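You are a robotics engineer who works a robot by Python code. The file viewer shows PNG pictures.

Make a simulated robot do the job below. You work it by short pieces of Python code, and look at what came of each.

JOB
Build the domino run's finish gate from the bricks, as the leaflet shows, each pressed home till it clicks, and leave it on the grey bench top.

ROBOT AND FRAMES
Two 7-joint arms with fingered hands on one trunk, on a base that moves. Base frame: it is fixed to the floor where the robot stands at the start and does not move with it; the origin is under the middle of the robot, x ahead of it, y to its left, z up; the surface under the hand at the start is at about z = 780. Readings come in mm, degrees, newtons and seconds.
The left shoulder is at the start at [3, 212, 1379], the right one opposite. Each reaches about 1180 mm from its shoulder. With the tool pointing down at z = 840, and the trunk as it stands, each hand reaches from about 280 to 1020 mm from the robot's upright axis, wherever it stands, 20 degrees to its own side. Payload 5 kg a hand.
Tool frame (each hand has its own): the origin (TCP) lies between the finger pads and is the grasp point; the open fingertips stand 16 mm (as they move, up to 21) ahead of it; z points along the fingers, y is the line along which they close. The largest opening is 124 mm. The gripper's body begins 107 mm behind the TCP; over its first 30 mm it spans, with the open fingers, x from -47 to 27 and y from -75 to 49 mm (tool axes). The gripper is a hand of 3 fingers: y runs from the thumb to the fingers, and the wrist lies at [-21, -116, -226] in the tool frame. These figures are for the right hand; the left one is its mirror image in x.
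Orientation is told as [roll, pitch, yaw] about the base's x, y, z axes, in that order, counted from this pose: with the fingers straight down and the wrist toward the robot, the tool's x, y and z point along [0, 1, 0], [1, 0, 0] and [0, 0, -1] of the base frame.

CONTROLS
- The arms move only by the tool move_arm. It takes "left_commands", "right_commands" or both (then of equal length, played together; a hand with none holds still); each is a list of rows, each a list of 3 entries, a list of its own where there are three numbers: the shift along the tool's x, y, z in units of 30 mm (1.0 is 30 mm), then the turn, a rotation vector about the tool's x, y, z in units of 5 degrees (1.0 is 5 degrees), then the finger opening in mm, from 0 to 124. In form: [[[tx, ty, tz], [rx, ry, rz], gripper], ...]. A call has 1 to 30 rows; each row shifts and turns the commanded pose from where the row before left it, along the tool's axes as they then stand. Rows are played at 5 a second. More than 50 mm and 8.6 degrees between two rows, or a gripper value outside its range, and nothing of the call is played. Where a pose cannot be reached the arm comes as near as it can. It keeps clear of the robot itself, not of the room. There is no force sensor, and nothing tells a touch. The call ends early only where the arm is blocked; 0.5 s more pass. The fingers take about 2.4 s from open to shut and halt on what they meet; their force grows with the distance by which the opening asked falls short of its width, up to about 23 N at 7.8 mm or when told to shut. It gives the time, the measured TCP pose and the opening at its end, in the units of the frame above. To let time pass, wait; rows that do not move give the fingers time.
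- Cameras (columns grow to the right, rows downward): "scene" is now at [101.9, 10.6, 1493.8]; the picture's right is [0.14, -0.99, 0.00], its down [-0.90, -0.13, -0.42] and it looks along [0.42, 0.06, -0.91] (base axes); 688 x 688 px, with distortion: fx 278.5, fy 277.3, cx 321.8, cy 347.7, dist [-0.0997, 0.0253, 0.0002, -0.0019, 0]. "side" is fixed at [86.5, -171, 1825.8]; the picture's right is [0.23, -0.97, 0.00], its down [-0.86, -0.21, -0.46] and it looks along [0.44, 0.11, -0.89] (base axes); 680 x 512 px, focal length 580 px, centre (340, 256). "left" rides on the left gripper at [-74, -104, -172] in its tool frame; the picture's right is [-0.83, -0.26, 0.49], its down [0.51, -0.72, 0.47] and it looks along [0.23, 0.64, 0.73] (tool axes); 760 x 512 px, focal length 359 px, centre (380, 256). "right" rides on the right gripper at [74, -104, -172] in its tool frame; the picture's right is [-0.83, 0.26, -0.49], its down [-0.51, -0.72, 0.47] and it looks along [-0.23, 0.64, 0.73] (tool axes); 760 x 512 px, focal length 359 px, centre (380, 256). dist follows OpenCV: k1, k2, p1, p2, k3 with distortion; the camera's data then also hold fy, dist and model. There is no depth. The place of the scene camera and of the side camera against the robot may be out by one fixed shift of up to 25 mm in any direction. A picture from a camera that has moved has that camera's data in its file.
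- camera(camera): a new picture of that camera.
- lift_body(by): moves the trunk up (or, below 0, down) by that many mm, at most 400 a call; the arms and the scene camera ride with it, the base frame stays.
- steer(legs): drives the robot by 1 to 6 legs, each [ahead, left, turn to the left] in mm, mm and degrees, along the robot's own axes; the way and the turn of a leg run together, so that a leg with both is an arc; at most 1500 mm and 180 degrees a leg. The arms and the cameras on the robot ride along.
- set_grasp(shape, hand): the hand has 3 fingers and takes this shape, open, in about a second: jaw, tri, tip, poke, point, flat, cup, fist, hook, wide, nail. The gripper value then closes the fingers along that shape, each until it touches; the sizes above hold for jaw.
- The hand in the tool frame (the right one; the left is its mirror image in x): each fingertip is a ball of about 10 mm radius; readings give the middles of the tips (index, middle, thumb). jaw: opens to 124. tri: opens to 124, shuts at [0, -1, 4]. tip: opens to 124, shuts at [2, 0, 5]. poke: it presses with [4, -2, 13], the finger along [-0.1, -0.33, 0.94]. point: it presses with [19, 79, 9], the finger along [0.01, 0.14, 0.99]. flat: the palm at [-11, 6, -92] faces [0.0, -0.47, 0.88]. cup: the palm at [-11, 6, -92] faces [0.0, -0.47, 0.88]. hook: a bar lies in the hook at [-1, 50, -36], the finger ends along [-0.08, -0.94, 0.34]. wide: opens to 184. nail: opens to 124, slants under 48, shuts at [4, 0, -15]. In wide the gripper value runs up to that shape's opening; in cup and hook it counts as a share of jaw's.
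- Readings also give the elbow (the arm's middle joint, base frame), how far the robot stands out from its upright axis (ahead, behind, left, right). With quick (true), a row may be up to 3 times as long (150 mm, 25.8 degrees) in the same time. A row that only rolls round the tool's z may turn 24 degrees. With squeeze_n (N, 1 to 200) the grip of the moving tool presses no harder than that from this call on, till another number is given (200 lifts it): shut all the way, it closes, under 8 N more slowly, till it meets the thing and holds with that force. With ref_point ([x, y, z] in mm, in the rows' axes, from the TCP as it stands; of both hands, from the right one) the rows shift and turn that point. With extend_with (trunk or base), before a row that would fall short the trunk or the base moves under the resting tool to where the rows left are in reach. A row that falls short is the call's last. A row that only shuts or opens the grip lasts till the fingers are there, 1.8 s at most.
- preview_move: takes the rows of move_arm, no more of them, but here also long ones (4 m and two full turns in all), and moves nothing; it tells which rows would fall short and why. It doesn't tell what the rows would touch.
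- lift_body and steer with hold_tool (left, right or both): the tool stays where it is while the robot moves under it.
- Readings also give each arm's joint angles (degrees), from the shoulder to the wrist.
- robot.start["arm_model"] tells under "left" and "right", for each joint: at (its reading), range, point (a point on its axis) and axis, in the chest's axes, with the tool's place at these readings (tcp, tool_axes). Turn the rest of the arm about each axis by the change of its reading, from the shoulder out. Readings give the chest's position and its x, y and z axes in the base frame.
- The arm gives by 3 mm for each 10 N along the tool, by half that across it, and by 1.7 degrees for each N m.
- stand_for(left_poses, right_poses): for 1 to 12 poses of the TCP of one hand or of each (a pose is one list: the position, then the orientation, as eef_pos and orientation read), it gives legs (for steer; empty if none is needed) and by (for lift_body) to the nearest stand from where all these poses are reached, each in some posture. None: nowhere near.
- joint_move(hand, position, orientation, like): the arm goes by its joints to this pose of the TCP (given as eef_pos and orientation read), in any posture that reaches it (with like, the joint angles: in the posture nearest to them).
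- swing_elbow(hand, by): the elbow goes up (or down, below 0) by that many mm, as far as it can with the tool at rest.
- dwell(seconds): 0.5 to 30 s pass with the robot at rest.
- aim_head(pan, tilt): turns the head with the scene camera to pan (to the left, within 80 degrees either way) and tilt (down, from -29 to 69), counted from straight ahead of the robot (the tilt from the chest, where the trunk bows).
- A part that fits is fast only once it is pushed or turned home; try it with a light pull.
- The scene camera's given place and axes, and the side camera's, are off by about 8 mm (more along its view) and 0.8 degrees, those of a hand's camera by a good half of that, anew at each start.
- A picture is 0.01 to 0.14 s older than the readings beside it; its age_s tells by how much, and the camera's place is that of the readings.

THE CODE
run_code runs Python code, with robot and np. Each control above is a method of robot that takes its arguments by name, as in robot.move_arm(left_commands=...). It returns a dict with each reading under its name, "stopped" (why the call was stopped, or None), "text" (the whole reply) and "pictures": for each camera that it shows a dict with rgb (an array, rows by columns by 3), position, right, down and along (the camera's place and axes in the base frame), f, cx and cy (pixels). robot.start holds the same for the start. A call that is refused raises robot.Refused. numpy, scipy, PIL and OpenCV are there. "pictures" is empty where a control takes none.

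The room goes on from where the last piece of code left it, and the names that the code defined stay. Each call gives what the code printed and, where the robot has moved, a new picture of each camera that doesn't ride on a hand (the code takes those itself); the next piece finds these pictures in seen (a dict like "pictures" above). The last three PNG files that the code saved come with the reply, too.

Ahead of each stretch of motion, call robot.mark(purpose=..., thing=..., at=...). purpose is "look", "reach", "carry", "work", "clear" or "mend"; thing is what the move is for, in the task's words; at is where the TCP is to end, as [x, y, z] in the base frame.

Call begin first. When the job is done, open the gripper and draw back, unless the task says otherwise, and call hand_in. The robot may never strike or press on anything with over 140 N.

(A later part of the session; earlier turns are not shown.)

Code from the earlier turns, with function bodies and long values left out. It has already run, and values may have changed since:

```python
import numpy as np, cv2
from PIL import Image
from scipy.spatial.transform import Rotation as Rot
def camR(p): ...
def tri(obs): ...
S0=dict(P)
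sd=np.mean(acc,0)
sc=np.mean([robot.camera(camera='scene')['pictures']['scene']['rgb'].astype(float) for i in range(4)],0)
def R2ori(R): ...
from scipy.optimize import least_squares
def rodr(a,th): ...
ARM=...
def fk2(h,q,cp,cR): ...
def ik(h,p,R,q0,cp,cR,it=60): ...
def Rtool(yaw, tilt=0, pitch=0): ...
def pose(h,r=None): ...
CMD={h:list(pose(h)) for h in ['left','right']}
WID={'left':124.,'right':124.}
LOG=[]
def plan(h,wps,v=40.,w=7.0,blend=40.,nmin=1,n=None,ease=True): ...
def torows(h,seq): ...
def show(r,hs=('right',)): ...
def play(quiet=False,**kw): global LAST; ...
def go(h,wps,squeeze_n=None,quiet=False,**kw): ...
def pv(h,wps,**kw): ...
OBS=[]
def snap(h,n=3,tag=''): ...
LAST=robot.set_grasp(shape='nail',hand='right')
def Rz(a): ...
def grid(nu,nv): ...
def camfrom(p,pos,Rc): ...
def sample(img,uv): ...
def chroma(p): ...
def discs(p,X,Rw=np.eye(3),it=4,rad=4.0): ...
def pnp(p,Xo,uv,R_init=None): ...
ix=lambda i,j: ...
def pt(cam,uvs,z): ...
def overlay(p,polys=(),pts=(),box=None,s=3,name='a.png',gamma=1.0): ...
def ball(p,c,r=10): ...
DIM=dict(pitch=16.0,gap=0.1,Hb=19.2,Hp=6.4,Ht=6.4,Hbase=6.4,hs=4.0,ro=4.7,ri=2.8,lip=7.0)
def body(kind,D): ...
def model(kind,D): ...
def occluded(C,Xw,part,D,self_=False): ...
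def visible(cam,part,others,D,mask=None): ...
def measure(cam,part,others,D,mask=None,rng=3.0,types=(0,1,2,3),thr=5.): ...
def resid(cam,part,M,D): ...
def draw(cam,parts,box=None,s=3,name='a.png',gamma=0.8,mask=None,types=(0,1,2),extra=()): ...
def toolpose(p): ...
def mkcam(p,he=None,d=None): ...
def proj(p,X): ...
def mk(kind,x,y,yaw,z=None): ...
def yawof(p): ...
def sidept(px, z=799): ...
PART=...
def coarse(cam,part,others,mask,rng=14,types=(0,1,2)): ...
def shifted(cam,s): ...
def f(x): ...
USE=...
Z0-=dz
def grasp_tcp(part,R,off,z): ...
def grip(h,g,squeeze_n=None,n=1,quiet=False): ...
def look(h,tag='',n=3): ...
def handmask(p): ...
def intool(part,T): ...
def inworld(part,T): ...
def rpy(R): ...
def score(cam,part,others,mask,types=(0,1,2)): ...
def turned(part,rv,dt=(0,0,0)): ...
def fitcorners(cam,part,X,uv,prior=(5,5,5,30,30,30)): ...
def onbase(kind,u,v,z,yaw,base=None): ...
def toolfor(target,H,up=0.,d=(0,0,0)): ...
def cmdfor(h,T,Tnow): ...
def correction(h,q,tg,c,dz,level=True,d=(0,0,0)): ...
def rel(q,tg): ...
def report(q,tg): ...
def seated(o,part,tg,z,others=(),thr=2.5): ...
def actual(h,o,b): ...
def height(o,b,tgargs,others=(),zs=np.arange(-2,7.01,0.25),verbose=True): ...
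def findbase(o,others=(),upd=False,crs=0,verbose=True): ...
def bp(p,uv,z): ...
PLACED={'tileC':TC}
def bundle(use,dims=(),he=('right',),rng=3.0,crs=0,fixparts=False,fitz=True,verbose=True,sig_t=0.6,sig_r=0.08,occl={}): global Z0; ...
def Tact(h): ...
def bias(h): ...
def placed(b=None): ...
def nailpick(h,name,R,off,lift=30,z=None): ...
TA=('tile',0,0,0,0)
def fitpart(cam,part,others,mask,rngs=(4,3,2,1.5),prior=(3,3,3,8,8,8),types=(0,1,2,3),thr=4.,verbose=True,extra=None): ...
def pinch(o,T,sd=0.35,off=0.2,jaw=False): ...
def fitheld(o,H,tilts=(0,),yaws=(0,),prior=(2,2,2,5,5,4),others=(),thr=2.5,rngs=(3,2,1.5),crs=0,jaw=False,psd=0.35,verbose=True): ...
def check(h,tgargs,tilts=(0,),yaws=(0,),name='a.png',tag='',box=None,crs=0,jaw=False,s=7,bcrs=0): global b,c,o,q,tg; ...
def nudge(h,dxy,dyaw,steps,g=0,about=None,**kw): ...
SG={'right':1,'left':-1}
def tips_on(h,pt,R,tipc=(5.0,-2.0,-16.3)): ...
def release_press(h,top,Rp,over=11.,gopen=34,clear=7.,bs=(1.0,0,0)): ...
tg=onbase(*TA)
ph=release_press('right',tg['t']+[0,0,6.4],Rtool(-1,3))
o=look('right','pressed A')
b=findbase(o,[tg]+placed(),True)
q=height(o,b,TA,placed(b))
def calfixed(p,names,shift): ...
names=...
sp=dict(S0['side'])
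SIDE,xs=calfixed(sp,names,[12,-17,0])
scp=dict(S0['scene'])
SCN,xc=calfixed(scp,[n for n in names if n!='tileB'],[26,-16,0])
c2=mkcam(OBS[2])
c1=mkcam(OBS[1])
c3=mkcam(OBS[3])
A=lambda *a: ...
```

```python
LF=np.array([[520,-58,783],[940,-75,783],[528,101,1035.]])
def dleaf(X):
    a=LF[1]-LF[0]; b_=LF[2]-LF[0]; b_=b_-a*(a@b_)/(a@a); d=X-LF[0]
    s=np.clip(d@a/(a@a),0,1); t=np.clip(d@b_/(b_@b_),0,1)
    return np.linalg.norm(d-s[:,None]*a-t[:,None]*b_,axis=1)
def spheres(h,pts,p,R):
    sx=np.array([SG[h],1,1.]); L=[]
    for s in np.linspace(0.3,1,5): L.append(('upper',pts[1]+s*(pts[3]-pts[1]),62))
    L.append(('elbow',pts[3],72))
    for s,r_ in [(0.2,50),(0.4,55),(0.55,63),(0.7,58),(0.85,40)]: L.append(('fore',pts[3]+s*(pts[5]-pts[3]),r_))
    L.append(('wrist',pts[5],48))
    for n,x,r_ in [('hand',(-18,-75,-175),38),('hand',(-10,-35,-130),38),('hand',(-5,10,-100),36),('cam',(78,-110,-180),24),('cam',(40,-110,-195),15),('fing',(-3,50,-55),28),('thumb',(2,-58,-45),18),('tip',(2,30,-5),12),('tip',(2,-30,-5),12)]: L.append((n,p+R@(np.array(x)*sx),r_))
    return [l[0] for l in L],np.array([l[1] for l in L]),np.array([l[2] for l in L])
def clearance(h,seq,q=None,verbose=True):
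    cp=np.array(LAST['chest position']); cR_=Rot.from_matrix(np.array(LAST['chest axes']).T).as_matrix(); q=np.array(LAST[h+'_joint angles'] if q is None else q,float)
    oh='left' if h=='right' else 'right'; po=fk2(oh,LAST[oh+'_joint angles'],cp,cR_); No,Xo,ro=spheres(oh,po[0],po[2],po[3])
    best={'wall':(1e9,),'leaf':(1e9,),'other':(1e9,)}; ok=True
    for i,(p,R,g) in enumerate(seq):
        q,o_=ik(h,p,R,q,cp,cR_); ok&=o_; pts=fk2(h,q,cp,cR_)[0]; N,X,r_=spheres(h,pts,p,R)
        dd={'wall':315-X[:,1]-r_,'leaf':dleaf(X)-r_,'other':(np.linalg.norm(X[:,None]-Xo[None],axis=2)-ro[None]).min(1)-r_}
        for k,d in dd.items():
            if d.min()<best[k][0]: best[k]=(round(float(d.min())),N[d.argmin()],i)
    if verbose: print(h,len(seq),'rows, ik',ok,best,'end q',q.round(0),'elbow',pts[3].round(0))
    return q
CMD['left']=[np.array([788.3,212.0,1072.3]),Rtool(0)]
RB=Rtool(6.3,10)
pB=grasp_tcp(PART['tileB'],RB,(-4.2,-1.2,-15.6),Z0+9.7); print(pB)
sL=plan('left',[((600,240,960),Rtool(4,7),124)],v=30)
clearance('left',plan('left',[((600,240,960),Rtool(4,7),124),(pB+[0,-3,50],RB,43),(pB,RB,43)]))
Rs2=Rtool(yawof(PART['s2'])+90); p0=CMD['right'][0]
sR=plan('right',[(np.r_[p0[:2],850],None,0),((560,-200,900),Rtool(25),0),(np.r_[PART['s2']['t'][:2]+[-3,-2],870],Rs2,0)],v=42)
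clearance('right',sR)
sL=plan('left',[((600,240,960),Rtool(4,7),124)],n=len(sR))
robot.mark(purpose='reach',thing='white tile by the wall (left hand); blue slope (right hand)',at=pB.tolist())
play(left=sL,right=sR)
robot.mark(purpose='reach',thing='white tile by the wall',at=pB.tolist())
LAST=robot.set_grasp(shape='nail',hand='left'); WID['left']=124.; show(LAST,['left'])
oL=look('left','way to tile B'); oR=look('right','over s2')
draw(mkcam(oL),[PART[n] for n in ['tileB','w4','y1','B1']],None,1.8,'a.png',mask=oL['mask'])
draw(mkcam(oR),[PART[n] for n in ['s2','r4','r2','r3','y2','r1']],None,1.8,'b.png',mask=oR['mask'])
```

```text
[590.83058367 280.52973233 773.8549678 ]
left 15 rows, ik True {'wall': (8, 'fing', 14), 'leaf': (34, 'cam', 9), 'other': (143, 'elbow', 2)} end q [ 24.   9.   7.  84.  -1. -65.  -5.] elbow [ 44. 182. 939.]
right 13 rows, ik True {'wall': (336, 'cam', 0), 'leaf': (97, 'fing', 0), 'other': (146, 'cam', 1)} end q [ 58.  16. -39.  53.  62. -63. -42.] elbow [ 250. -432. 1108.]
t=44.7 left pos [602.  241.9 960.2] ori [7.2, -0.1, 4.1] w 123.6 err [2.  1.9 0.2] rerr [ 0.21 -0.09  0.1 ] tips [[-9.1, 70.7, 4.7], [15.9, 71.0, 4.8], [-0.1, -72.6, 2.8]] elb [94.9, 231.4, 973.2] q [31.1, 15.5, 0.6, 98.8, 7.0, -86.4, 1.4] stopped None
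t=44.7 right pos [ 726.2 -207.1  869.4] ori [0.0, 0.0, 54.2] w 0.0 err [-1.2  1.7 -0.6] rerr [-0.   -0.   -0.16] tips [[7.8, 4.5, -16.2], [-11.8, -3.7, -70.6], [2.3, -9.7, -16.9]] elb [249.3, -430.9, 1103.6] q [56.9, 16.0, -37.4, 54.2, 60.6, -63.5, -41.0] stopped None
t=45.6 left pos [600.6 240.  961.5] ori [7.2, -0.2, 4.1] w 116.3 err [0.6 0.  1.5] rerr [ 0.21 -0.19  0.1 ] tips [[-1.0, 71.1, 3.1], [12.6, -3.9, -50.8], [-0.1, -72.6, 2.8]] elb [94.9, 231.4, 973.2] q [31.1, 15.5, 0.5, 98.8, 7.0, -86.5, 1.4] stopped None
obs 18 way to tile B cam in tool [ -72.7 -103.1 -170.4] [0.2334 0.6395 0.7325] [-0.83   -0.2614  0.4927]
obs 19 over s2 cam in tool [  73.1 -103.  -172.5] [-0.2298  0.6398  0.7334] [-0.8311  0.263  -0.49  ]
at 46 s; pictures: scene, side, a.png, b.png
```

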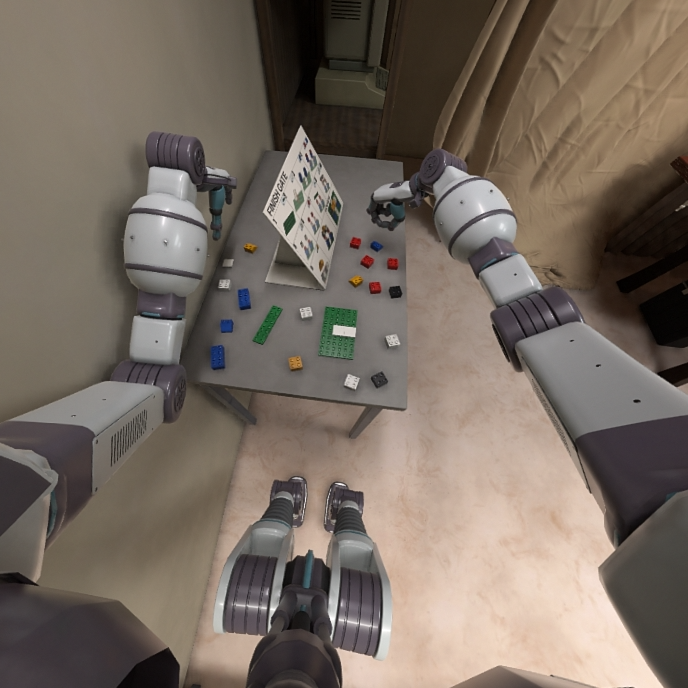

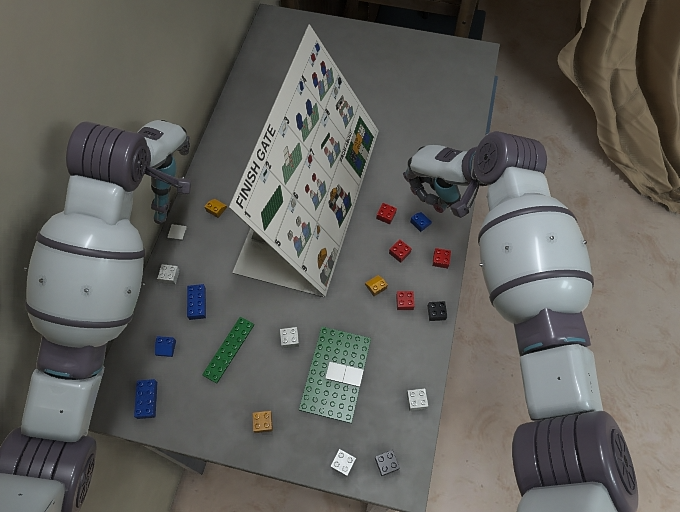

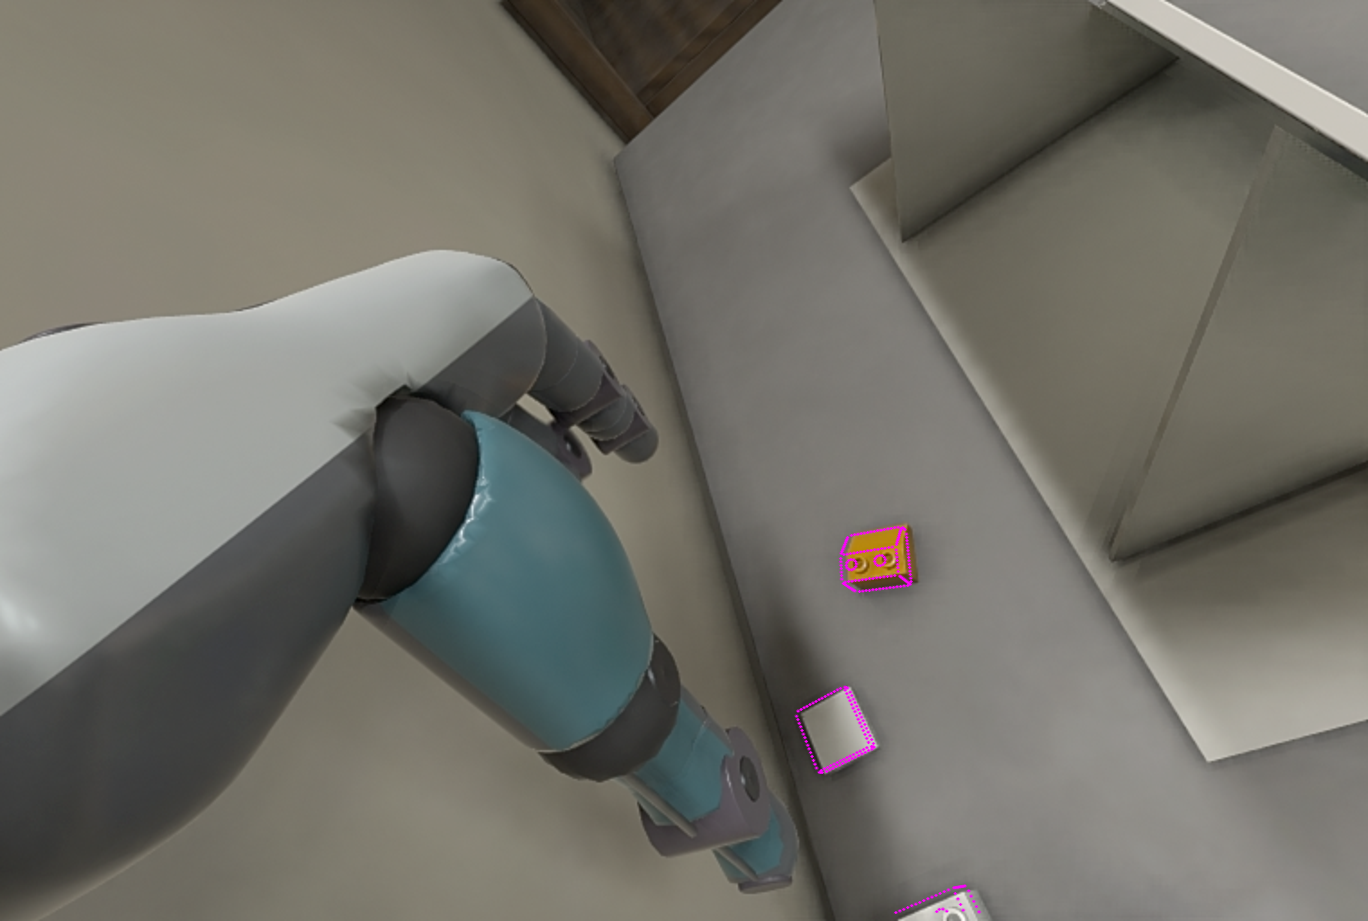

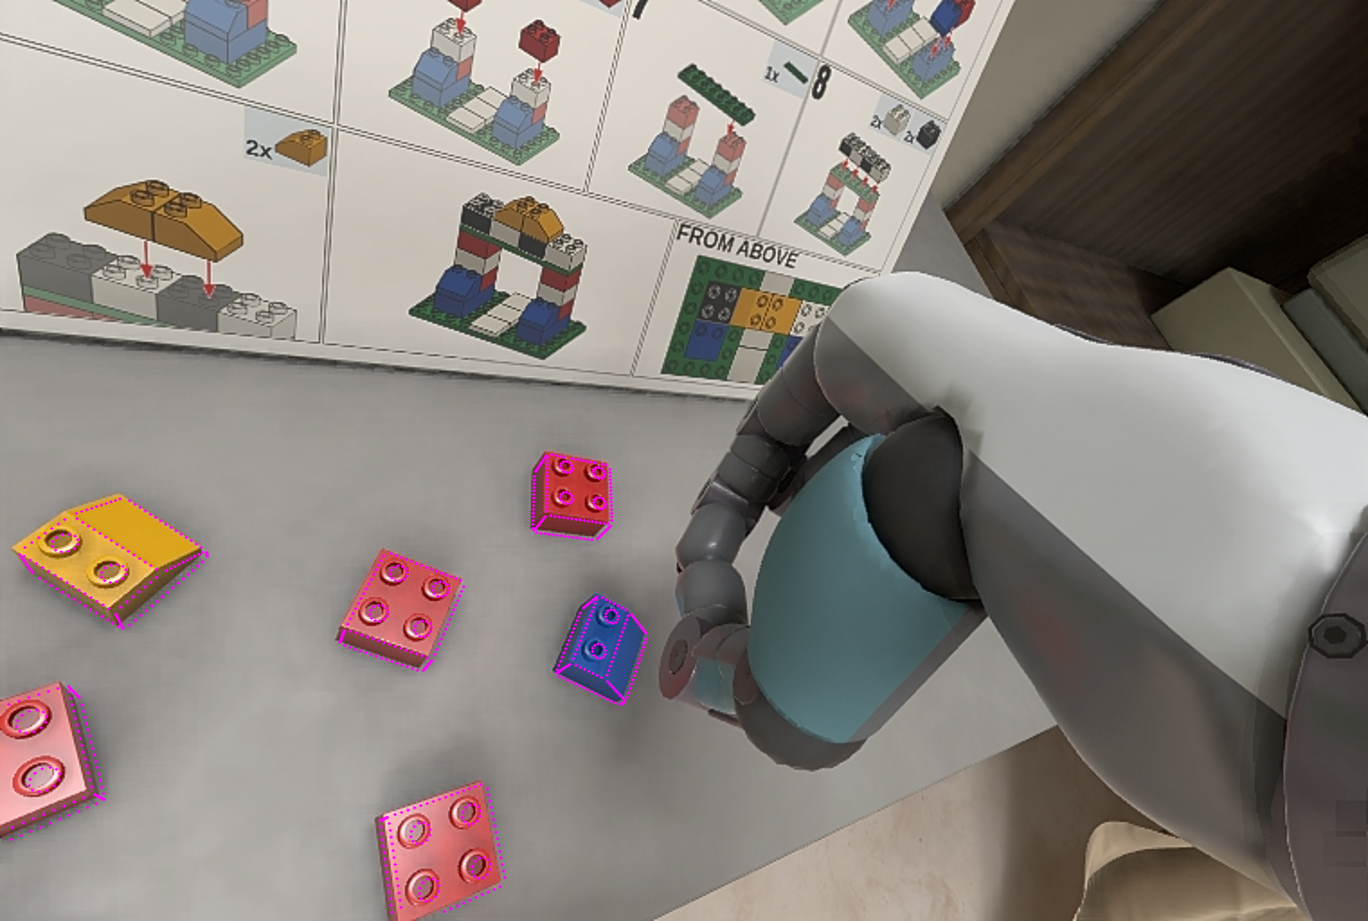

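```python
def chest(): return np.array(LAST['chest position']),Rot.from_matrix(np.array(LAST['chest axes']).T).as_matrix()
def ik_elbow(h,p,R,ey,q0=None):
    cp,cR_=chest(); q0=np.array(LAST[h+'_joint angles'] if q0 is None else q0,float); rg=ARM[h]['rg']
    q0,_=ik(h,p,R,q0,cp,cR_)
    def f(q):
        pts,ax,t,T=fk2(h,q,cp,cR_); return np.r_[t-p,200*Rot.from_matrix(T@R.T).as_rotvec(),0.2*(pts[3][1]-ey)]
    s=least_squares(f,np.clip(q0,rg[:,0]+3.1,rg[:,1]-3.1),bounds=(rg[:,0]+3,rg[:,1]-3)); return s.x,np.abs(s.fun).max()
def jsim(h,q1,n=12):
    cp,cR_=chest(); q0=np.array(LAST[h+'_joint angles'],float); oh='left' if h=='right' else 'right'; po=fk2(oh,LAST[oh+'_joint angles'],cp,cR_); No,Xo,ro=spheres(oh,po[0],po[2],po[3])
    for s in np.linspace(0,1,n):
        pts,ax,t,T=fk2(h,q0+s*(q1-q0),cp,cR_); N,X,r_=spheres(h,pts,t,T); w=315-X[:,1]-r_; l=dleaf(X)-r_; ot=(np.linalg.norm(X[:,None]-Xo[None],axis=2)-ro[None]).min(1)-r_
        print(t.round(0),'elb',pts[3].round(0),'wall',round(w.min()),N[w.argmin()],'leaf',round(l.min()),N[l.argmin()],'other',round(ot.min()))
def jmove(h,p,R,q):
    global LAST
    LAST=robot.joint_move(hand=h,position=[float(v) for v in p],orientation=[float(v) for v in R2ori(R)],like=[float(v) for v in q])
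    CMD[h]=[np.array(p,float),R.copy()]; show(LAST,[h])
    if LAST['stopped']: print(LAST['text']); raise RuntimeError('stopped')
RB=Rtool(6.3,13); pB=grasp_tcp(PART['tileB'],RB,(-4.2,-1.2,-15.6),Z0+9.7)
ph_=pB+[0,-6,62]
q1,e=ik_elbow('left',ph_,RB,130); print(q1.round(0),e); jsim('left',q1,6)
jmove('left',ph_,RB,q1)
oL=look('left','hover tile B')
draw(mkcam(oL),[PART[n] for n in ['tileB','w4','y1','B1']],None,1.8,'a.png',mask=oL['mask'])
```

```text
[ 26.   2.  13.  91.  -8. -72. -12.] 1.1368683772161603e-13
[601. 242. 959.] elb [ 97. 231. 974.] wall 12 elbow leaf 79 cam other 357
[605. 250. 939.] elb [ 92. 211. 965.] wall 30 fore leaf 59 cam other 356
[605. 258. 917.] elb [ 86. 191. 958.] wall 30 fing leaf 42 cam other 357
[603. 265. 892.] elb [ 80. 171. 951.] wall 24 fing leaf 30 cam other 358
[599. 271. 865.] elb [ 73. 151. 945.] wall 19 fing leaf 30 cam other 352
[591. 275. 836.] elb [ 65. 130. 940.] wall 16 fing leaf 45 cam other 346
t=49.5 left pos [592.1 275.2 835.6] ori [12.9, -0.1, 6.3] w 116.3 err [ 1.4 -0.1 -0.6] rerr [-0.09 -0.11 -0.  ] tips [[-1.0, 71.1, 3.1], [11.8, -3.6, -56.9], [-0.1, -72.6, 2.8]] elb [61.9, 134.1, 938.5] q [26.0, 2.8, 12.8, 91.0, -7.7, -72.0, -11.8] stopped None
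obs 20 hover tile B cam in tool [ -74.2 -105.  -172.2] [0.2309 0.6413 0.7317] [-0.8286 -0.2648  0.4934]
at 50 s; pictures: scene, side, a.png
```

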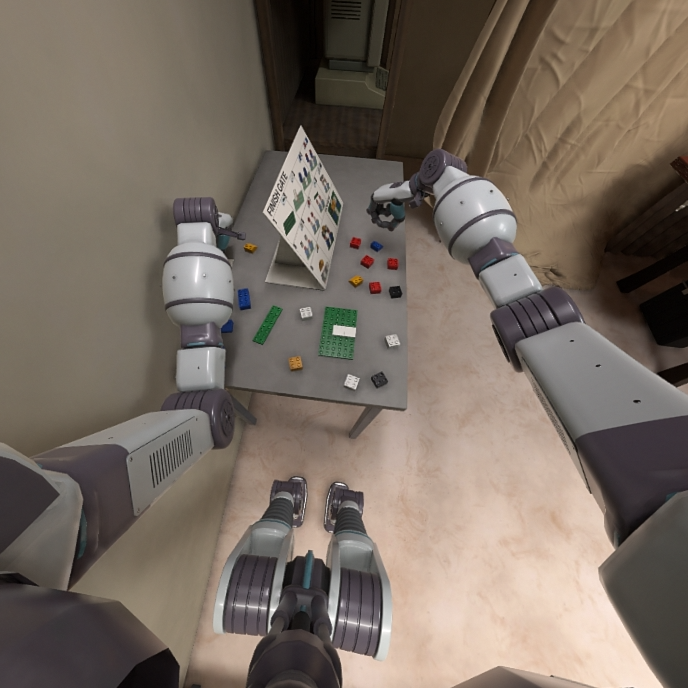

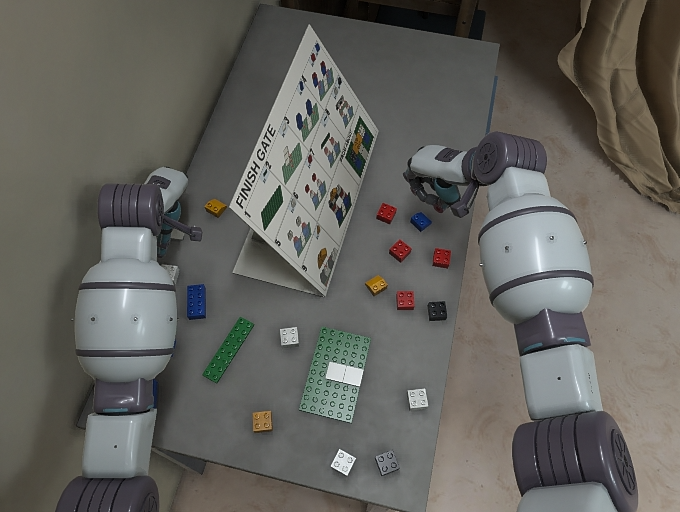

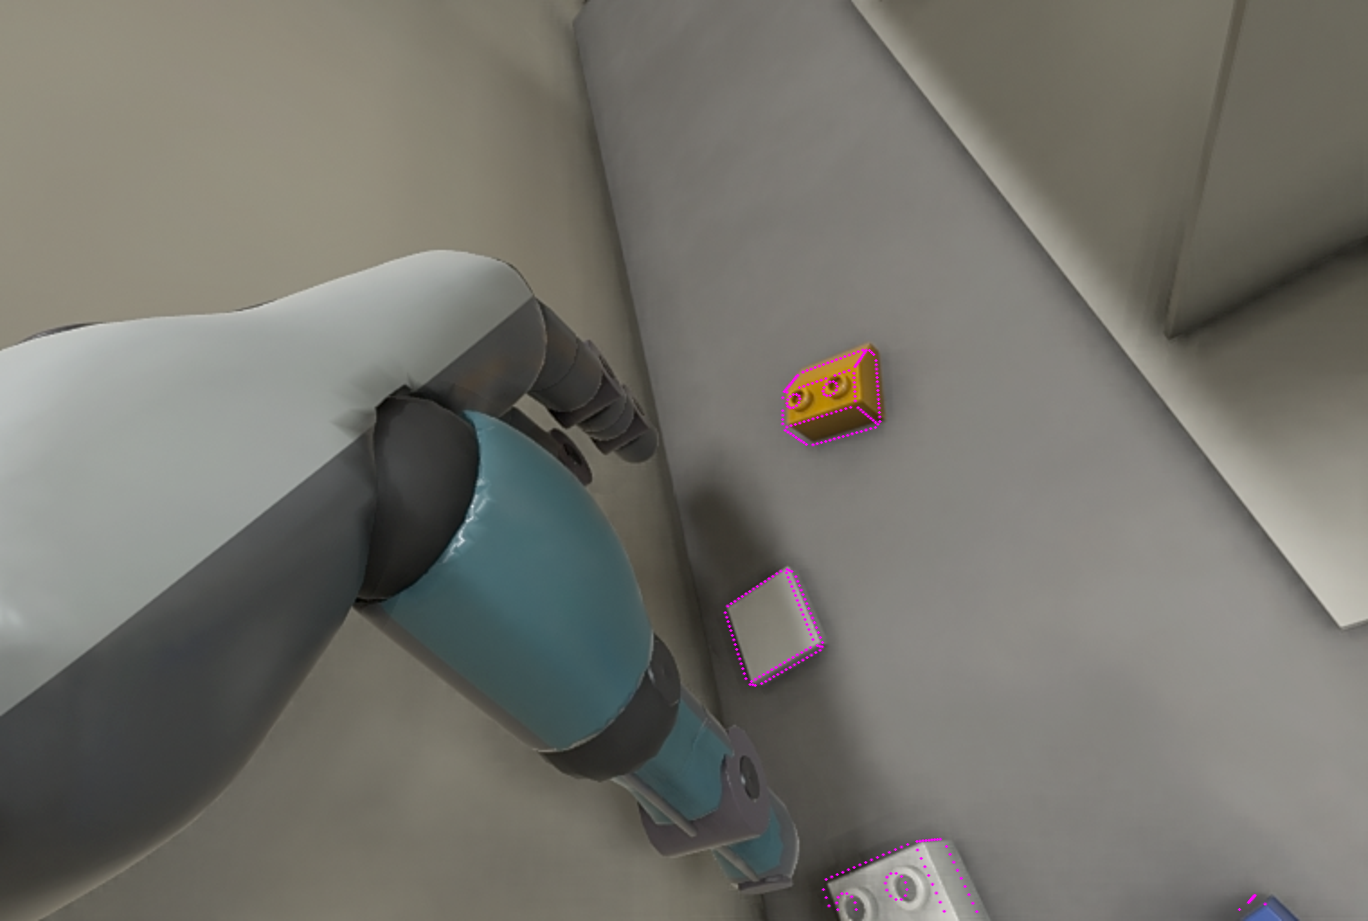

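```python
USE[18]=['tileB','y1']; USE[20]=['tileB','y1','w4']; USE[19]=['s2','r4','r2','r3','y2','r1']
bundle({18:USE[18],20:USE[20]},he=('left',),crs=6,rng=2,fixparts=['tileB','w4'],fitz=False,verbose=False)
bundle(USE,he=('left','right'),crs={'base0':1,'*':2},rng=2,verbose=False); bundle(USE,he=('left','right'),rng=1.6)
for n in ['tileB','w4','y1','s2']: print(n,PART[n]['t'].round(1),round(yawof(PART[n]),1))
cl=mkcam(OBS[20]); cr=mkcam(OBS[1])
i1=draw(cl,[PART[n] for n in USE[20]],(310,180,540,512),3,None,gamma=0.55,extra=[ball(cl,cl['T'][0]+cl['T'][1]@q) for q in OBS[20]['tips'][[0,2]]])
i2=draw(cr,[],(220,180,450,512),3,None,gamma=0.55,extra=[ball(cr,cr['T'][0]+cr['T'][1]@q) for q in OBS[1]['tips'][[0,2]]])[:,::-1]
Image.fromarray(np.hstack([i1,i2])).save('a.png')
```

```text
HE left [ 2.6   0.65  2.6  -0.07  0.13  0.16] sd [1.15 1.18 1.17 0.19 0.19 0.18]
HE right [ 1.77 -4.98 -6.76  0.    0.19  0.17] sd [0.49 0.45 0.65 0.05 0.05 0.08]
Z0 779.01 0.7 {}
{2: [-0.27, 0.04, -0.25, 0.02, -0.1, 0.04], 3: [-0.04, -0.4, 0.36, -0.03, 0.02, -0.02], 1: [0.26, 0.52, 0.2, 0.03, 0.0, -0.02], 7: [-0.23, -0.15, -0.12, -0.02, 0.01, -0.03], 13: [-0.15, -0.0, -0.44, -0.04, 0.02, 0.04], 6: [-0.69, 0.43, 0.8, 0.0, 0.03, -0.02], 18: [0.46, 0.51, -0.15, 0.02, -0.02, 0.02], 20: [-0.43, -0.47, 0.06, -0.01, 0.02, -0.03], 19: [1.09, -0.47, -0.36, -0.05, -0.02, 0.01]}
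[(2, 'base0', 1594, 0.26), (2, 'tileC', 99, 0.17), (2, 'w1', 184, 0.16), (2, 'w3', 120, 0.15), (2, 'k1', 209, 0.19), (2, 'r1', 210, 0.17), (2, 'r2', 207, 0.21), (2, 'r3', 205, 0.24), (2, 'r4', 204, 0.27), (2, 's2', 164, 0.19), (2, 'y2', 178, 0.12), (3, 'base0', 1700, 0.22), (3, 'tileC', 89, 0.12), (3, 'w1', 212, 0.15), (3, 'w2', 196, 0.17), (3, 'w3', 197, 0.19), (3, 'k2', 181, 0.17), (3, 'or', 202, 0.22), (3, 'tileA', 99, 0.13), (3, 'beam', 583, 0.31), (3, 'B1', 327, 0.28), (3, 's1', 159, 0.25), (3, 'w4', 176, 0.29), (3, 'tileB', 98, 0.14), (1, 'r1', 190, 0.18), (1, 'r2', 213, 0.15), (1, 'r3', 212, 0.17), (1, 'r4', 211, 0.15), (1, 's2', 176, 0.11), (1, 'k1', 213, 0.42), (7, 'base0', 1315, 0.22), (7, 'w3', 182, 0.13), (13, 'tileA', 79, 0.09), (13, 'B2', 351, 0.13), (13, 's1', 163, 0.16), (13, 'w4', 203, 0.23), (13, 'tileB', 98, 0.1), (13, 'beam', 67, 0.23), (6, 'base0', 1629, 0.24), (6, 'w1', 207, 0.16), (6, 'w2', 195, 0.18), (6, 'k2', 176, 0.17), (18, 'tileB', 88, 0.22), (18, 'y1', 174, 0.11), (20, 'tileB', 98, 0.17), (20, 'y1', 171, 0.16), (20, 'w4', 80, 0.17), (19, 's2', 178, 0.11), (19, 'r4', 208, 0.17), (19, 'r2', 188, 0.2), (19, 'r3', 174, 0.21), (19, 'y2', 178, 0.1), (19, 'r1', 114, 0.29)]
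tileB [589.5 273.5 779. ] 4.6
w4 [494.1 253.9 779. ] 5.7
y1 [662.9 214.6 779. ] -18.4
s2 [ 730.2 -206.6  779. ] -35.8
at 50 s; pictures: a.png
```

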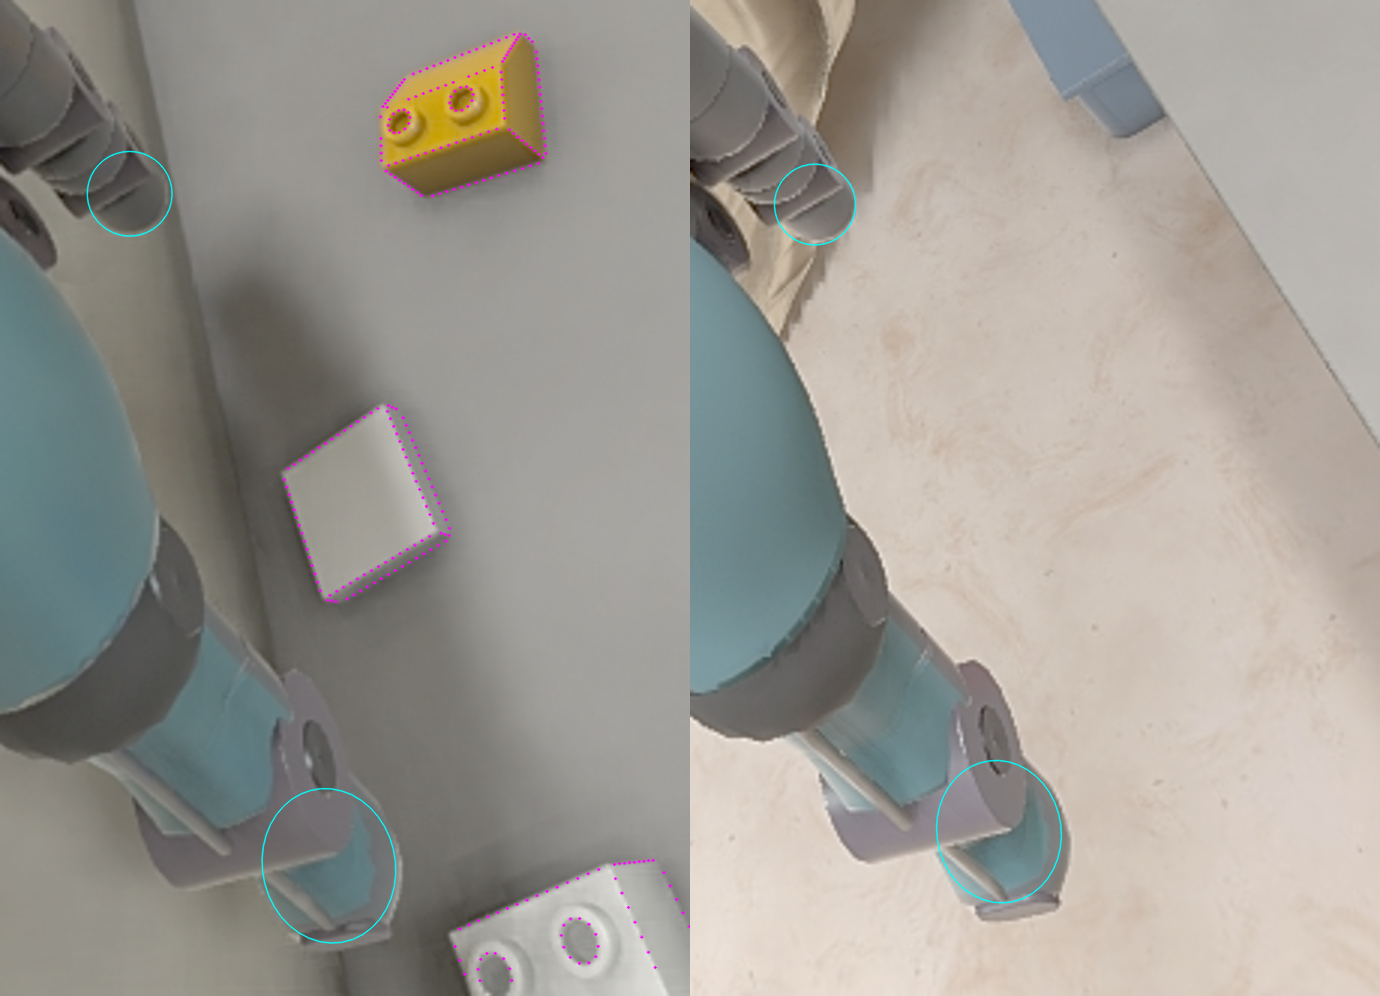

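```python
def onplane_tool(o,uv,axis,val):
    c=mkcam(o); T=c['T']; v=np.r_[(np.array(uv,float)-[c['cx'],c['cy']])/c['f'],1]@np.array([c['right'],c['down'],c['along']]); v=T[1].T@v; C=T[1].T@(c['position']-T[0]); return C+v*(val-C[axis])/v[axis]
for xv in (11,13,15): print(xv,onplane_tool(OBS[3],(358.3,413.5),0,xv).round(1),onplane_tool(OBS[3],(350,440),0,xv).round(1))
RB=Rtool(yawof(PART['tileB'])+2,13)
w4t=intool(PART['w4'],(pB,RB)); print('w4 in tool',w4t['t'].round(1))
```

```text
11 [ 11.  -59.5 -22.7] [ 11.  -70.7 -22.2]
13 [ 13.  -61.  -27.5] [ 13.  -71.9 -27. ]
15 [ 15.  -62.6 -32.4] [ 15.  -73.1 -31.9]
w4 in tool [-14.6 -99.2  -8.3]
at 50 s; pictures: none, as the robot has not moved
```

```python
pB=grasp_tcp(PART['tileB'],RB,(-3.8,-1.2,-15.6),Z0+10-1.4); bs=bias('left'); print(pB,bs); pB[:2]-=[1.6,bs[1]]
p0=CMD['left'][0]
robot.mark(purpose='reach',thing='white tile by the wall',at=pB.tolist())
s=[]
for f_,g in zip([0.03,0.08,0.14,0.2,0.27,0.35,0.44,0.55,0.68,0.81,0.92,0.98,1],[113,102,91,80,69,58,48,43,43,43,43,43,43]): s.append((p0+(pB-p0)*f_,RB,g))
play(left=s)
o=look('left','at tile B'); c=mkcam(o); qq=fitpart(c,PART['tileB'],[],o['mask'],prior=(3,3,0.5,.3,.3,3)); print(intool(qq,c['T'])['t'].round(1),intool(qq,c['T'])['t']+intool(qq,c['T'])['R']@[0,0,3.2])
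draw(c,[qq],(280,220,480,440),4.5,'a.png',gamma=0.6)
```

```text
[589.90622237 280.83152077 773.26582918] [ 0.40937467 -0.72373561 -0.49783409]
t=52.9 left pos [588.3 282.3 777.1] ori [13.0, -0.5, 6.7] w 43.1 err [-0.   0.7  3.8] rerr [ 0.06 -0.5   0.1 ] tips [[-4.1, 30.8, -15.2], [11.8, -3.6, -56.3], [-3.3, -31.7, -16.1]] elb [34.1, 205.9, 940.8] q [22.9, 12.4, 2.2, 85.5, -2.2, -65.2, 0.8] stopped None
obs 21 at tile B cam in tool [ -73.9 -102.8 -171.1] [0.2312 0.6407 0.7321] [-0.8304 -0.2622  0.4915]
fit tile n 82 med 0.18 dx [-0.07  1.37  0.46  0.2  -0.18 -0.  ] sd [0.24 0.27 0.33 0.22 0.21 0.24]
[-6.8 -0.2 -4.5] [-6.09108493 -0.19171121 -7.5945653 ]
at 53 s; pictures: scene, side, a.png
```

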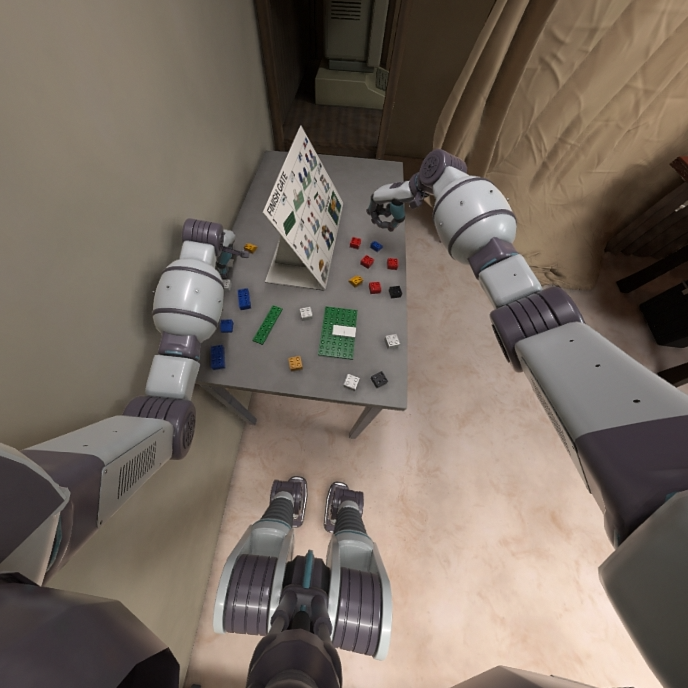

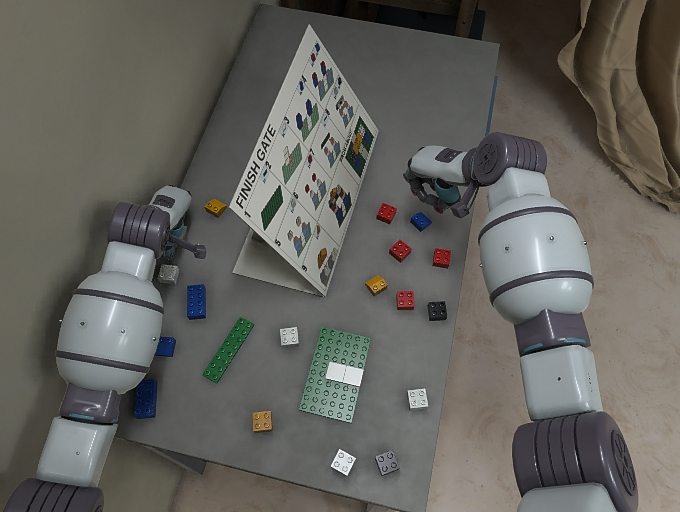

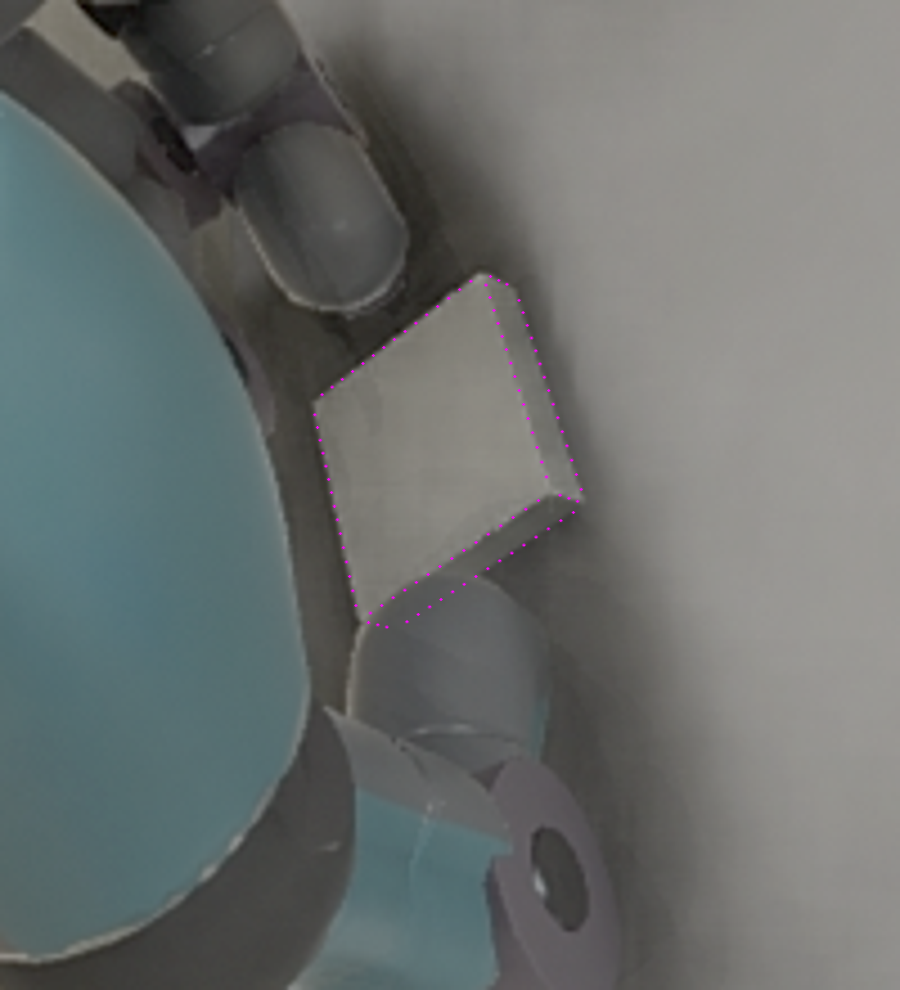

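```python
p0=CMD['left'][0]; p1=p0+[0.3,-1.8,1.8]
play(left=[(p1,RB,40),(p1,RB,0)],squeeze_n=5,quiet=True); grip('left',0)
robot.mark(purpose='carry',thing='white tile',at=(p1+[0,-4,32]).tolist())
go('left',[(p1+[0,-4,32],None,0)],v=8,ease=False)
o=look('left','tile B lifted')
H0=dict(kind='tile',t=np.array([-5,-1.3,-2.8]),R=Rtool(2,6).T@np.eye(3))
Hn,q,c=fitheld(o,H0,tilts=(-30,-25,-20,-15,-10,-5,0,5,10,15,20,25,30),yaws=(-3,0,3),crs=7,rngs=(2,1.5))
draw(c,[q],(325,275,435,385),9,'a.png',mask=o['mask'])
# the elbow's swivel as the controller picks it
def swivel(h,r):
    cp=np.array(r['chest position']); cR_=np.array(r['chest axes']).T; pts=fk2(h,r[h+'_joint angles'],cp,cR_)[0]; S,E,W=pts[1],pts[3],pts[5]; a=(W-S)/np.linalg.norm(W-S); e=E-S; e-=a*(e@a); d=np.array([0,0,-1.]); d-=a*(d@a); d/=np.linalg.norm(d); return -SG[h]*np.degrees(np.arctan2(np.cross(d,e)@a,d@e)),W-S
for t,cm,r in LOG:
    for h in cm: sw,w=swivel(h,r); print(t,h[0],round(sw),w.round(0),np.round(r[h+'_joint angles']).astype(int),np.round(r[h+'_orientation']))
```

```text
t=55.4 left pos [589.  281.4 776.6] ori [12.9, -0.3, 6.8] w 27.7 err [0.4 1.6 1.5] rerr [-0.06 -0.31  0.2 ] tips [[-3.9, 24.1, -14.5], [12.9, -4.1, -68.8], [-3.1, -22.8, -16.4]] elb [39.6, 206.5, 939.6] q [23.0, 12.3, 2.1, 85.5, -2.2, -65.6, 0.8] stopped None
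t=56.9 left pos [589.6 275.1 807.9] ori [13.0, -0.2, 6.8] w 25.7 err [ 1.  -0.7  0.8] rerr [ 0.02 -0.2   0.2 ] tips [[-3.4, 23.1, -14.1], [13.1, -4.5, -65.0], [-2.5, -23.3, -15.6]] elb [43.7, 205.9, 943.1] q [23.7, 12.4, 2.0, 88.6, -2.2, -69.5, 0.5] stopped None
obs 22 tile B lifted cam in tool [ -74.4 -104.1 -171. ] [0.2286 0.6405 0.7331] [-0.83   -0.2655  0.4905]
 start (0, -3) score 0.811 in tool [-5.6 -0.3 -3.5] rpy [8.26 2.27 5.67] pinch 0.1
 start (-5, -3) score 0.81 in tool [-5.6 -0.3 -3.5] rpy [8.2  2.09 5.48] pinch 0.08
 start (-10, -3) score 0.808 in tool [-5.6 -0.3 -3.5] rpy [8.19 2.04 5.43] pinch 0.08
 start (0, 3) score 0.808 in tool [-5.6 -0.3 -3.5] rpy [8.24 2.02 5.42] pinch 0.06
fit tile n 65 med 0.11 dx [ 0.08  0.11 -0.13  0.12 -0.31 -0.26] sd [0.31 0.32 0.42 0.58 0.74 0.39]
7.1 r 30 [ 441.   35. -169.] [ 22  25 -21 127  13 -97  32] [-0.  0.  0.]
10.5 r 51 [ 585.  -71. -319.] [ 31  37 -33  96  75 -78 -60] [-0. -0. 88.]
11.9 r 50 [ 582.  -71. -379.] [ 29  35 -34  91  73 -73 -64] [ 0. -0. 87.]
12.7 r 50 [ 581.  -71. -380.] [ 29  35 -34  91  73 -73 -64] [ 0. -0. 87.]
14.1 r 51 [ 580.  -72. -348.] [ 30  36 -33  94  74 -75 -61] [ 0. -0. 87.]
17.8 r 14 [ 390.  138. -360.] [  6  13 -28 116  -6 -76  37] [ 5.  0. -3.]
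19.3 r 16 [ 394.  137. -370.] [  6  13 -29 115  -5 -74  37] [ 6. -0. -2.]
20.3 r 16 [ 392.  136. -371.] [  6  14 -29 115  -5 -74  37] [ 6. -0. -2.]
24.4 r 15 [ 392.  136. -369.] [  6  13 -29 115  -5 -74  37] [ 6. -0. -2.]
25.2 r 15 [ 392.  137. -372.] [  6  13 -29 115  -5 -74  37] [ 6. -0. -2.]
26.1 r 15 [ 393.  137. -373.] [  6  13 -29 115  -5 -74  37] [ 6. -0. -2.]
28.8 r 16 [ 311.  352. -334.] [ 18   6 -58 112  -4 -79  29] [ 0.  0. 33.]
30.1 r 15 [ 309.  353. -379.] [ 16   7 -59 108  -6 -74  30] [ 0.  0. 31.]
31.9 r 15 [ 307.  353. -379.] [ 16   7 -59 108  -6 -74  30] [ 0.  0. 31.]
35.1 r 22 [ 392.  190. -355.] [ 14  16 -40 114  -9 -82  46] [-0.  0. -2.]
36.5 r 25 [ 395.  125. -377.] [ 10  20 -34 114   5 -68  48] [16.  1. -2.]
38.0 r 25 [ 394.  125. -380.] [ 10  20 -34 114   5 -67  47] [16.  1. -0.]
41.2 r 24 [ 394.  175. -371.] [ 13  18 -40 113  -6 -77  47] [ 3. -0. -1.]
44.7 l 14 [ 612.  124. -193.] [ 31  16   1  99   7 -86   1] [ 7. -0.  4.]
44.7 r 40 [ 803.    7. -283.] [ 57  16 -37  54  61 -64 -41] [ 0.  0. 54.]
52.9 l 13 [ 603.  136. -379.] [ 23  12   2  86  -2 -65   1] [13. -0.  7.]
55.0 l 13 [ 603.  134. -378.] [ 23  12   2  86  -2 -66   1] [13. -0.  7.]
55.4 l 13 [ 603.  134. -378.] [ 23  12   2  86  -2 -66   1] [13. -0.  7.]
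56.9 l 13 [ 604.  129. -348.] [ 24  12   2  89  -2 -70   0] [13. -0.  7.]
at 57 s; pictures: scene, side, a.png
```

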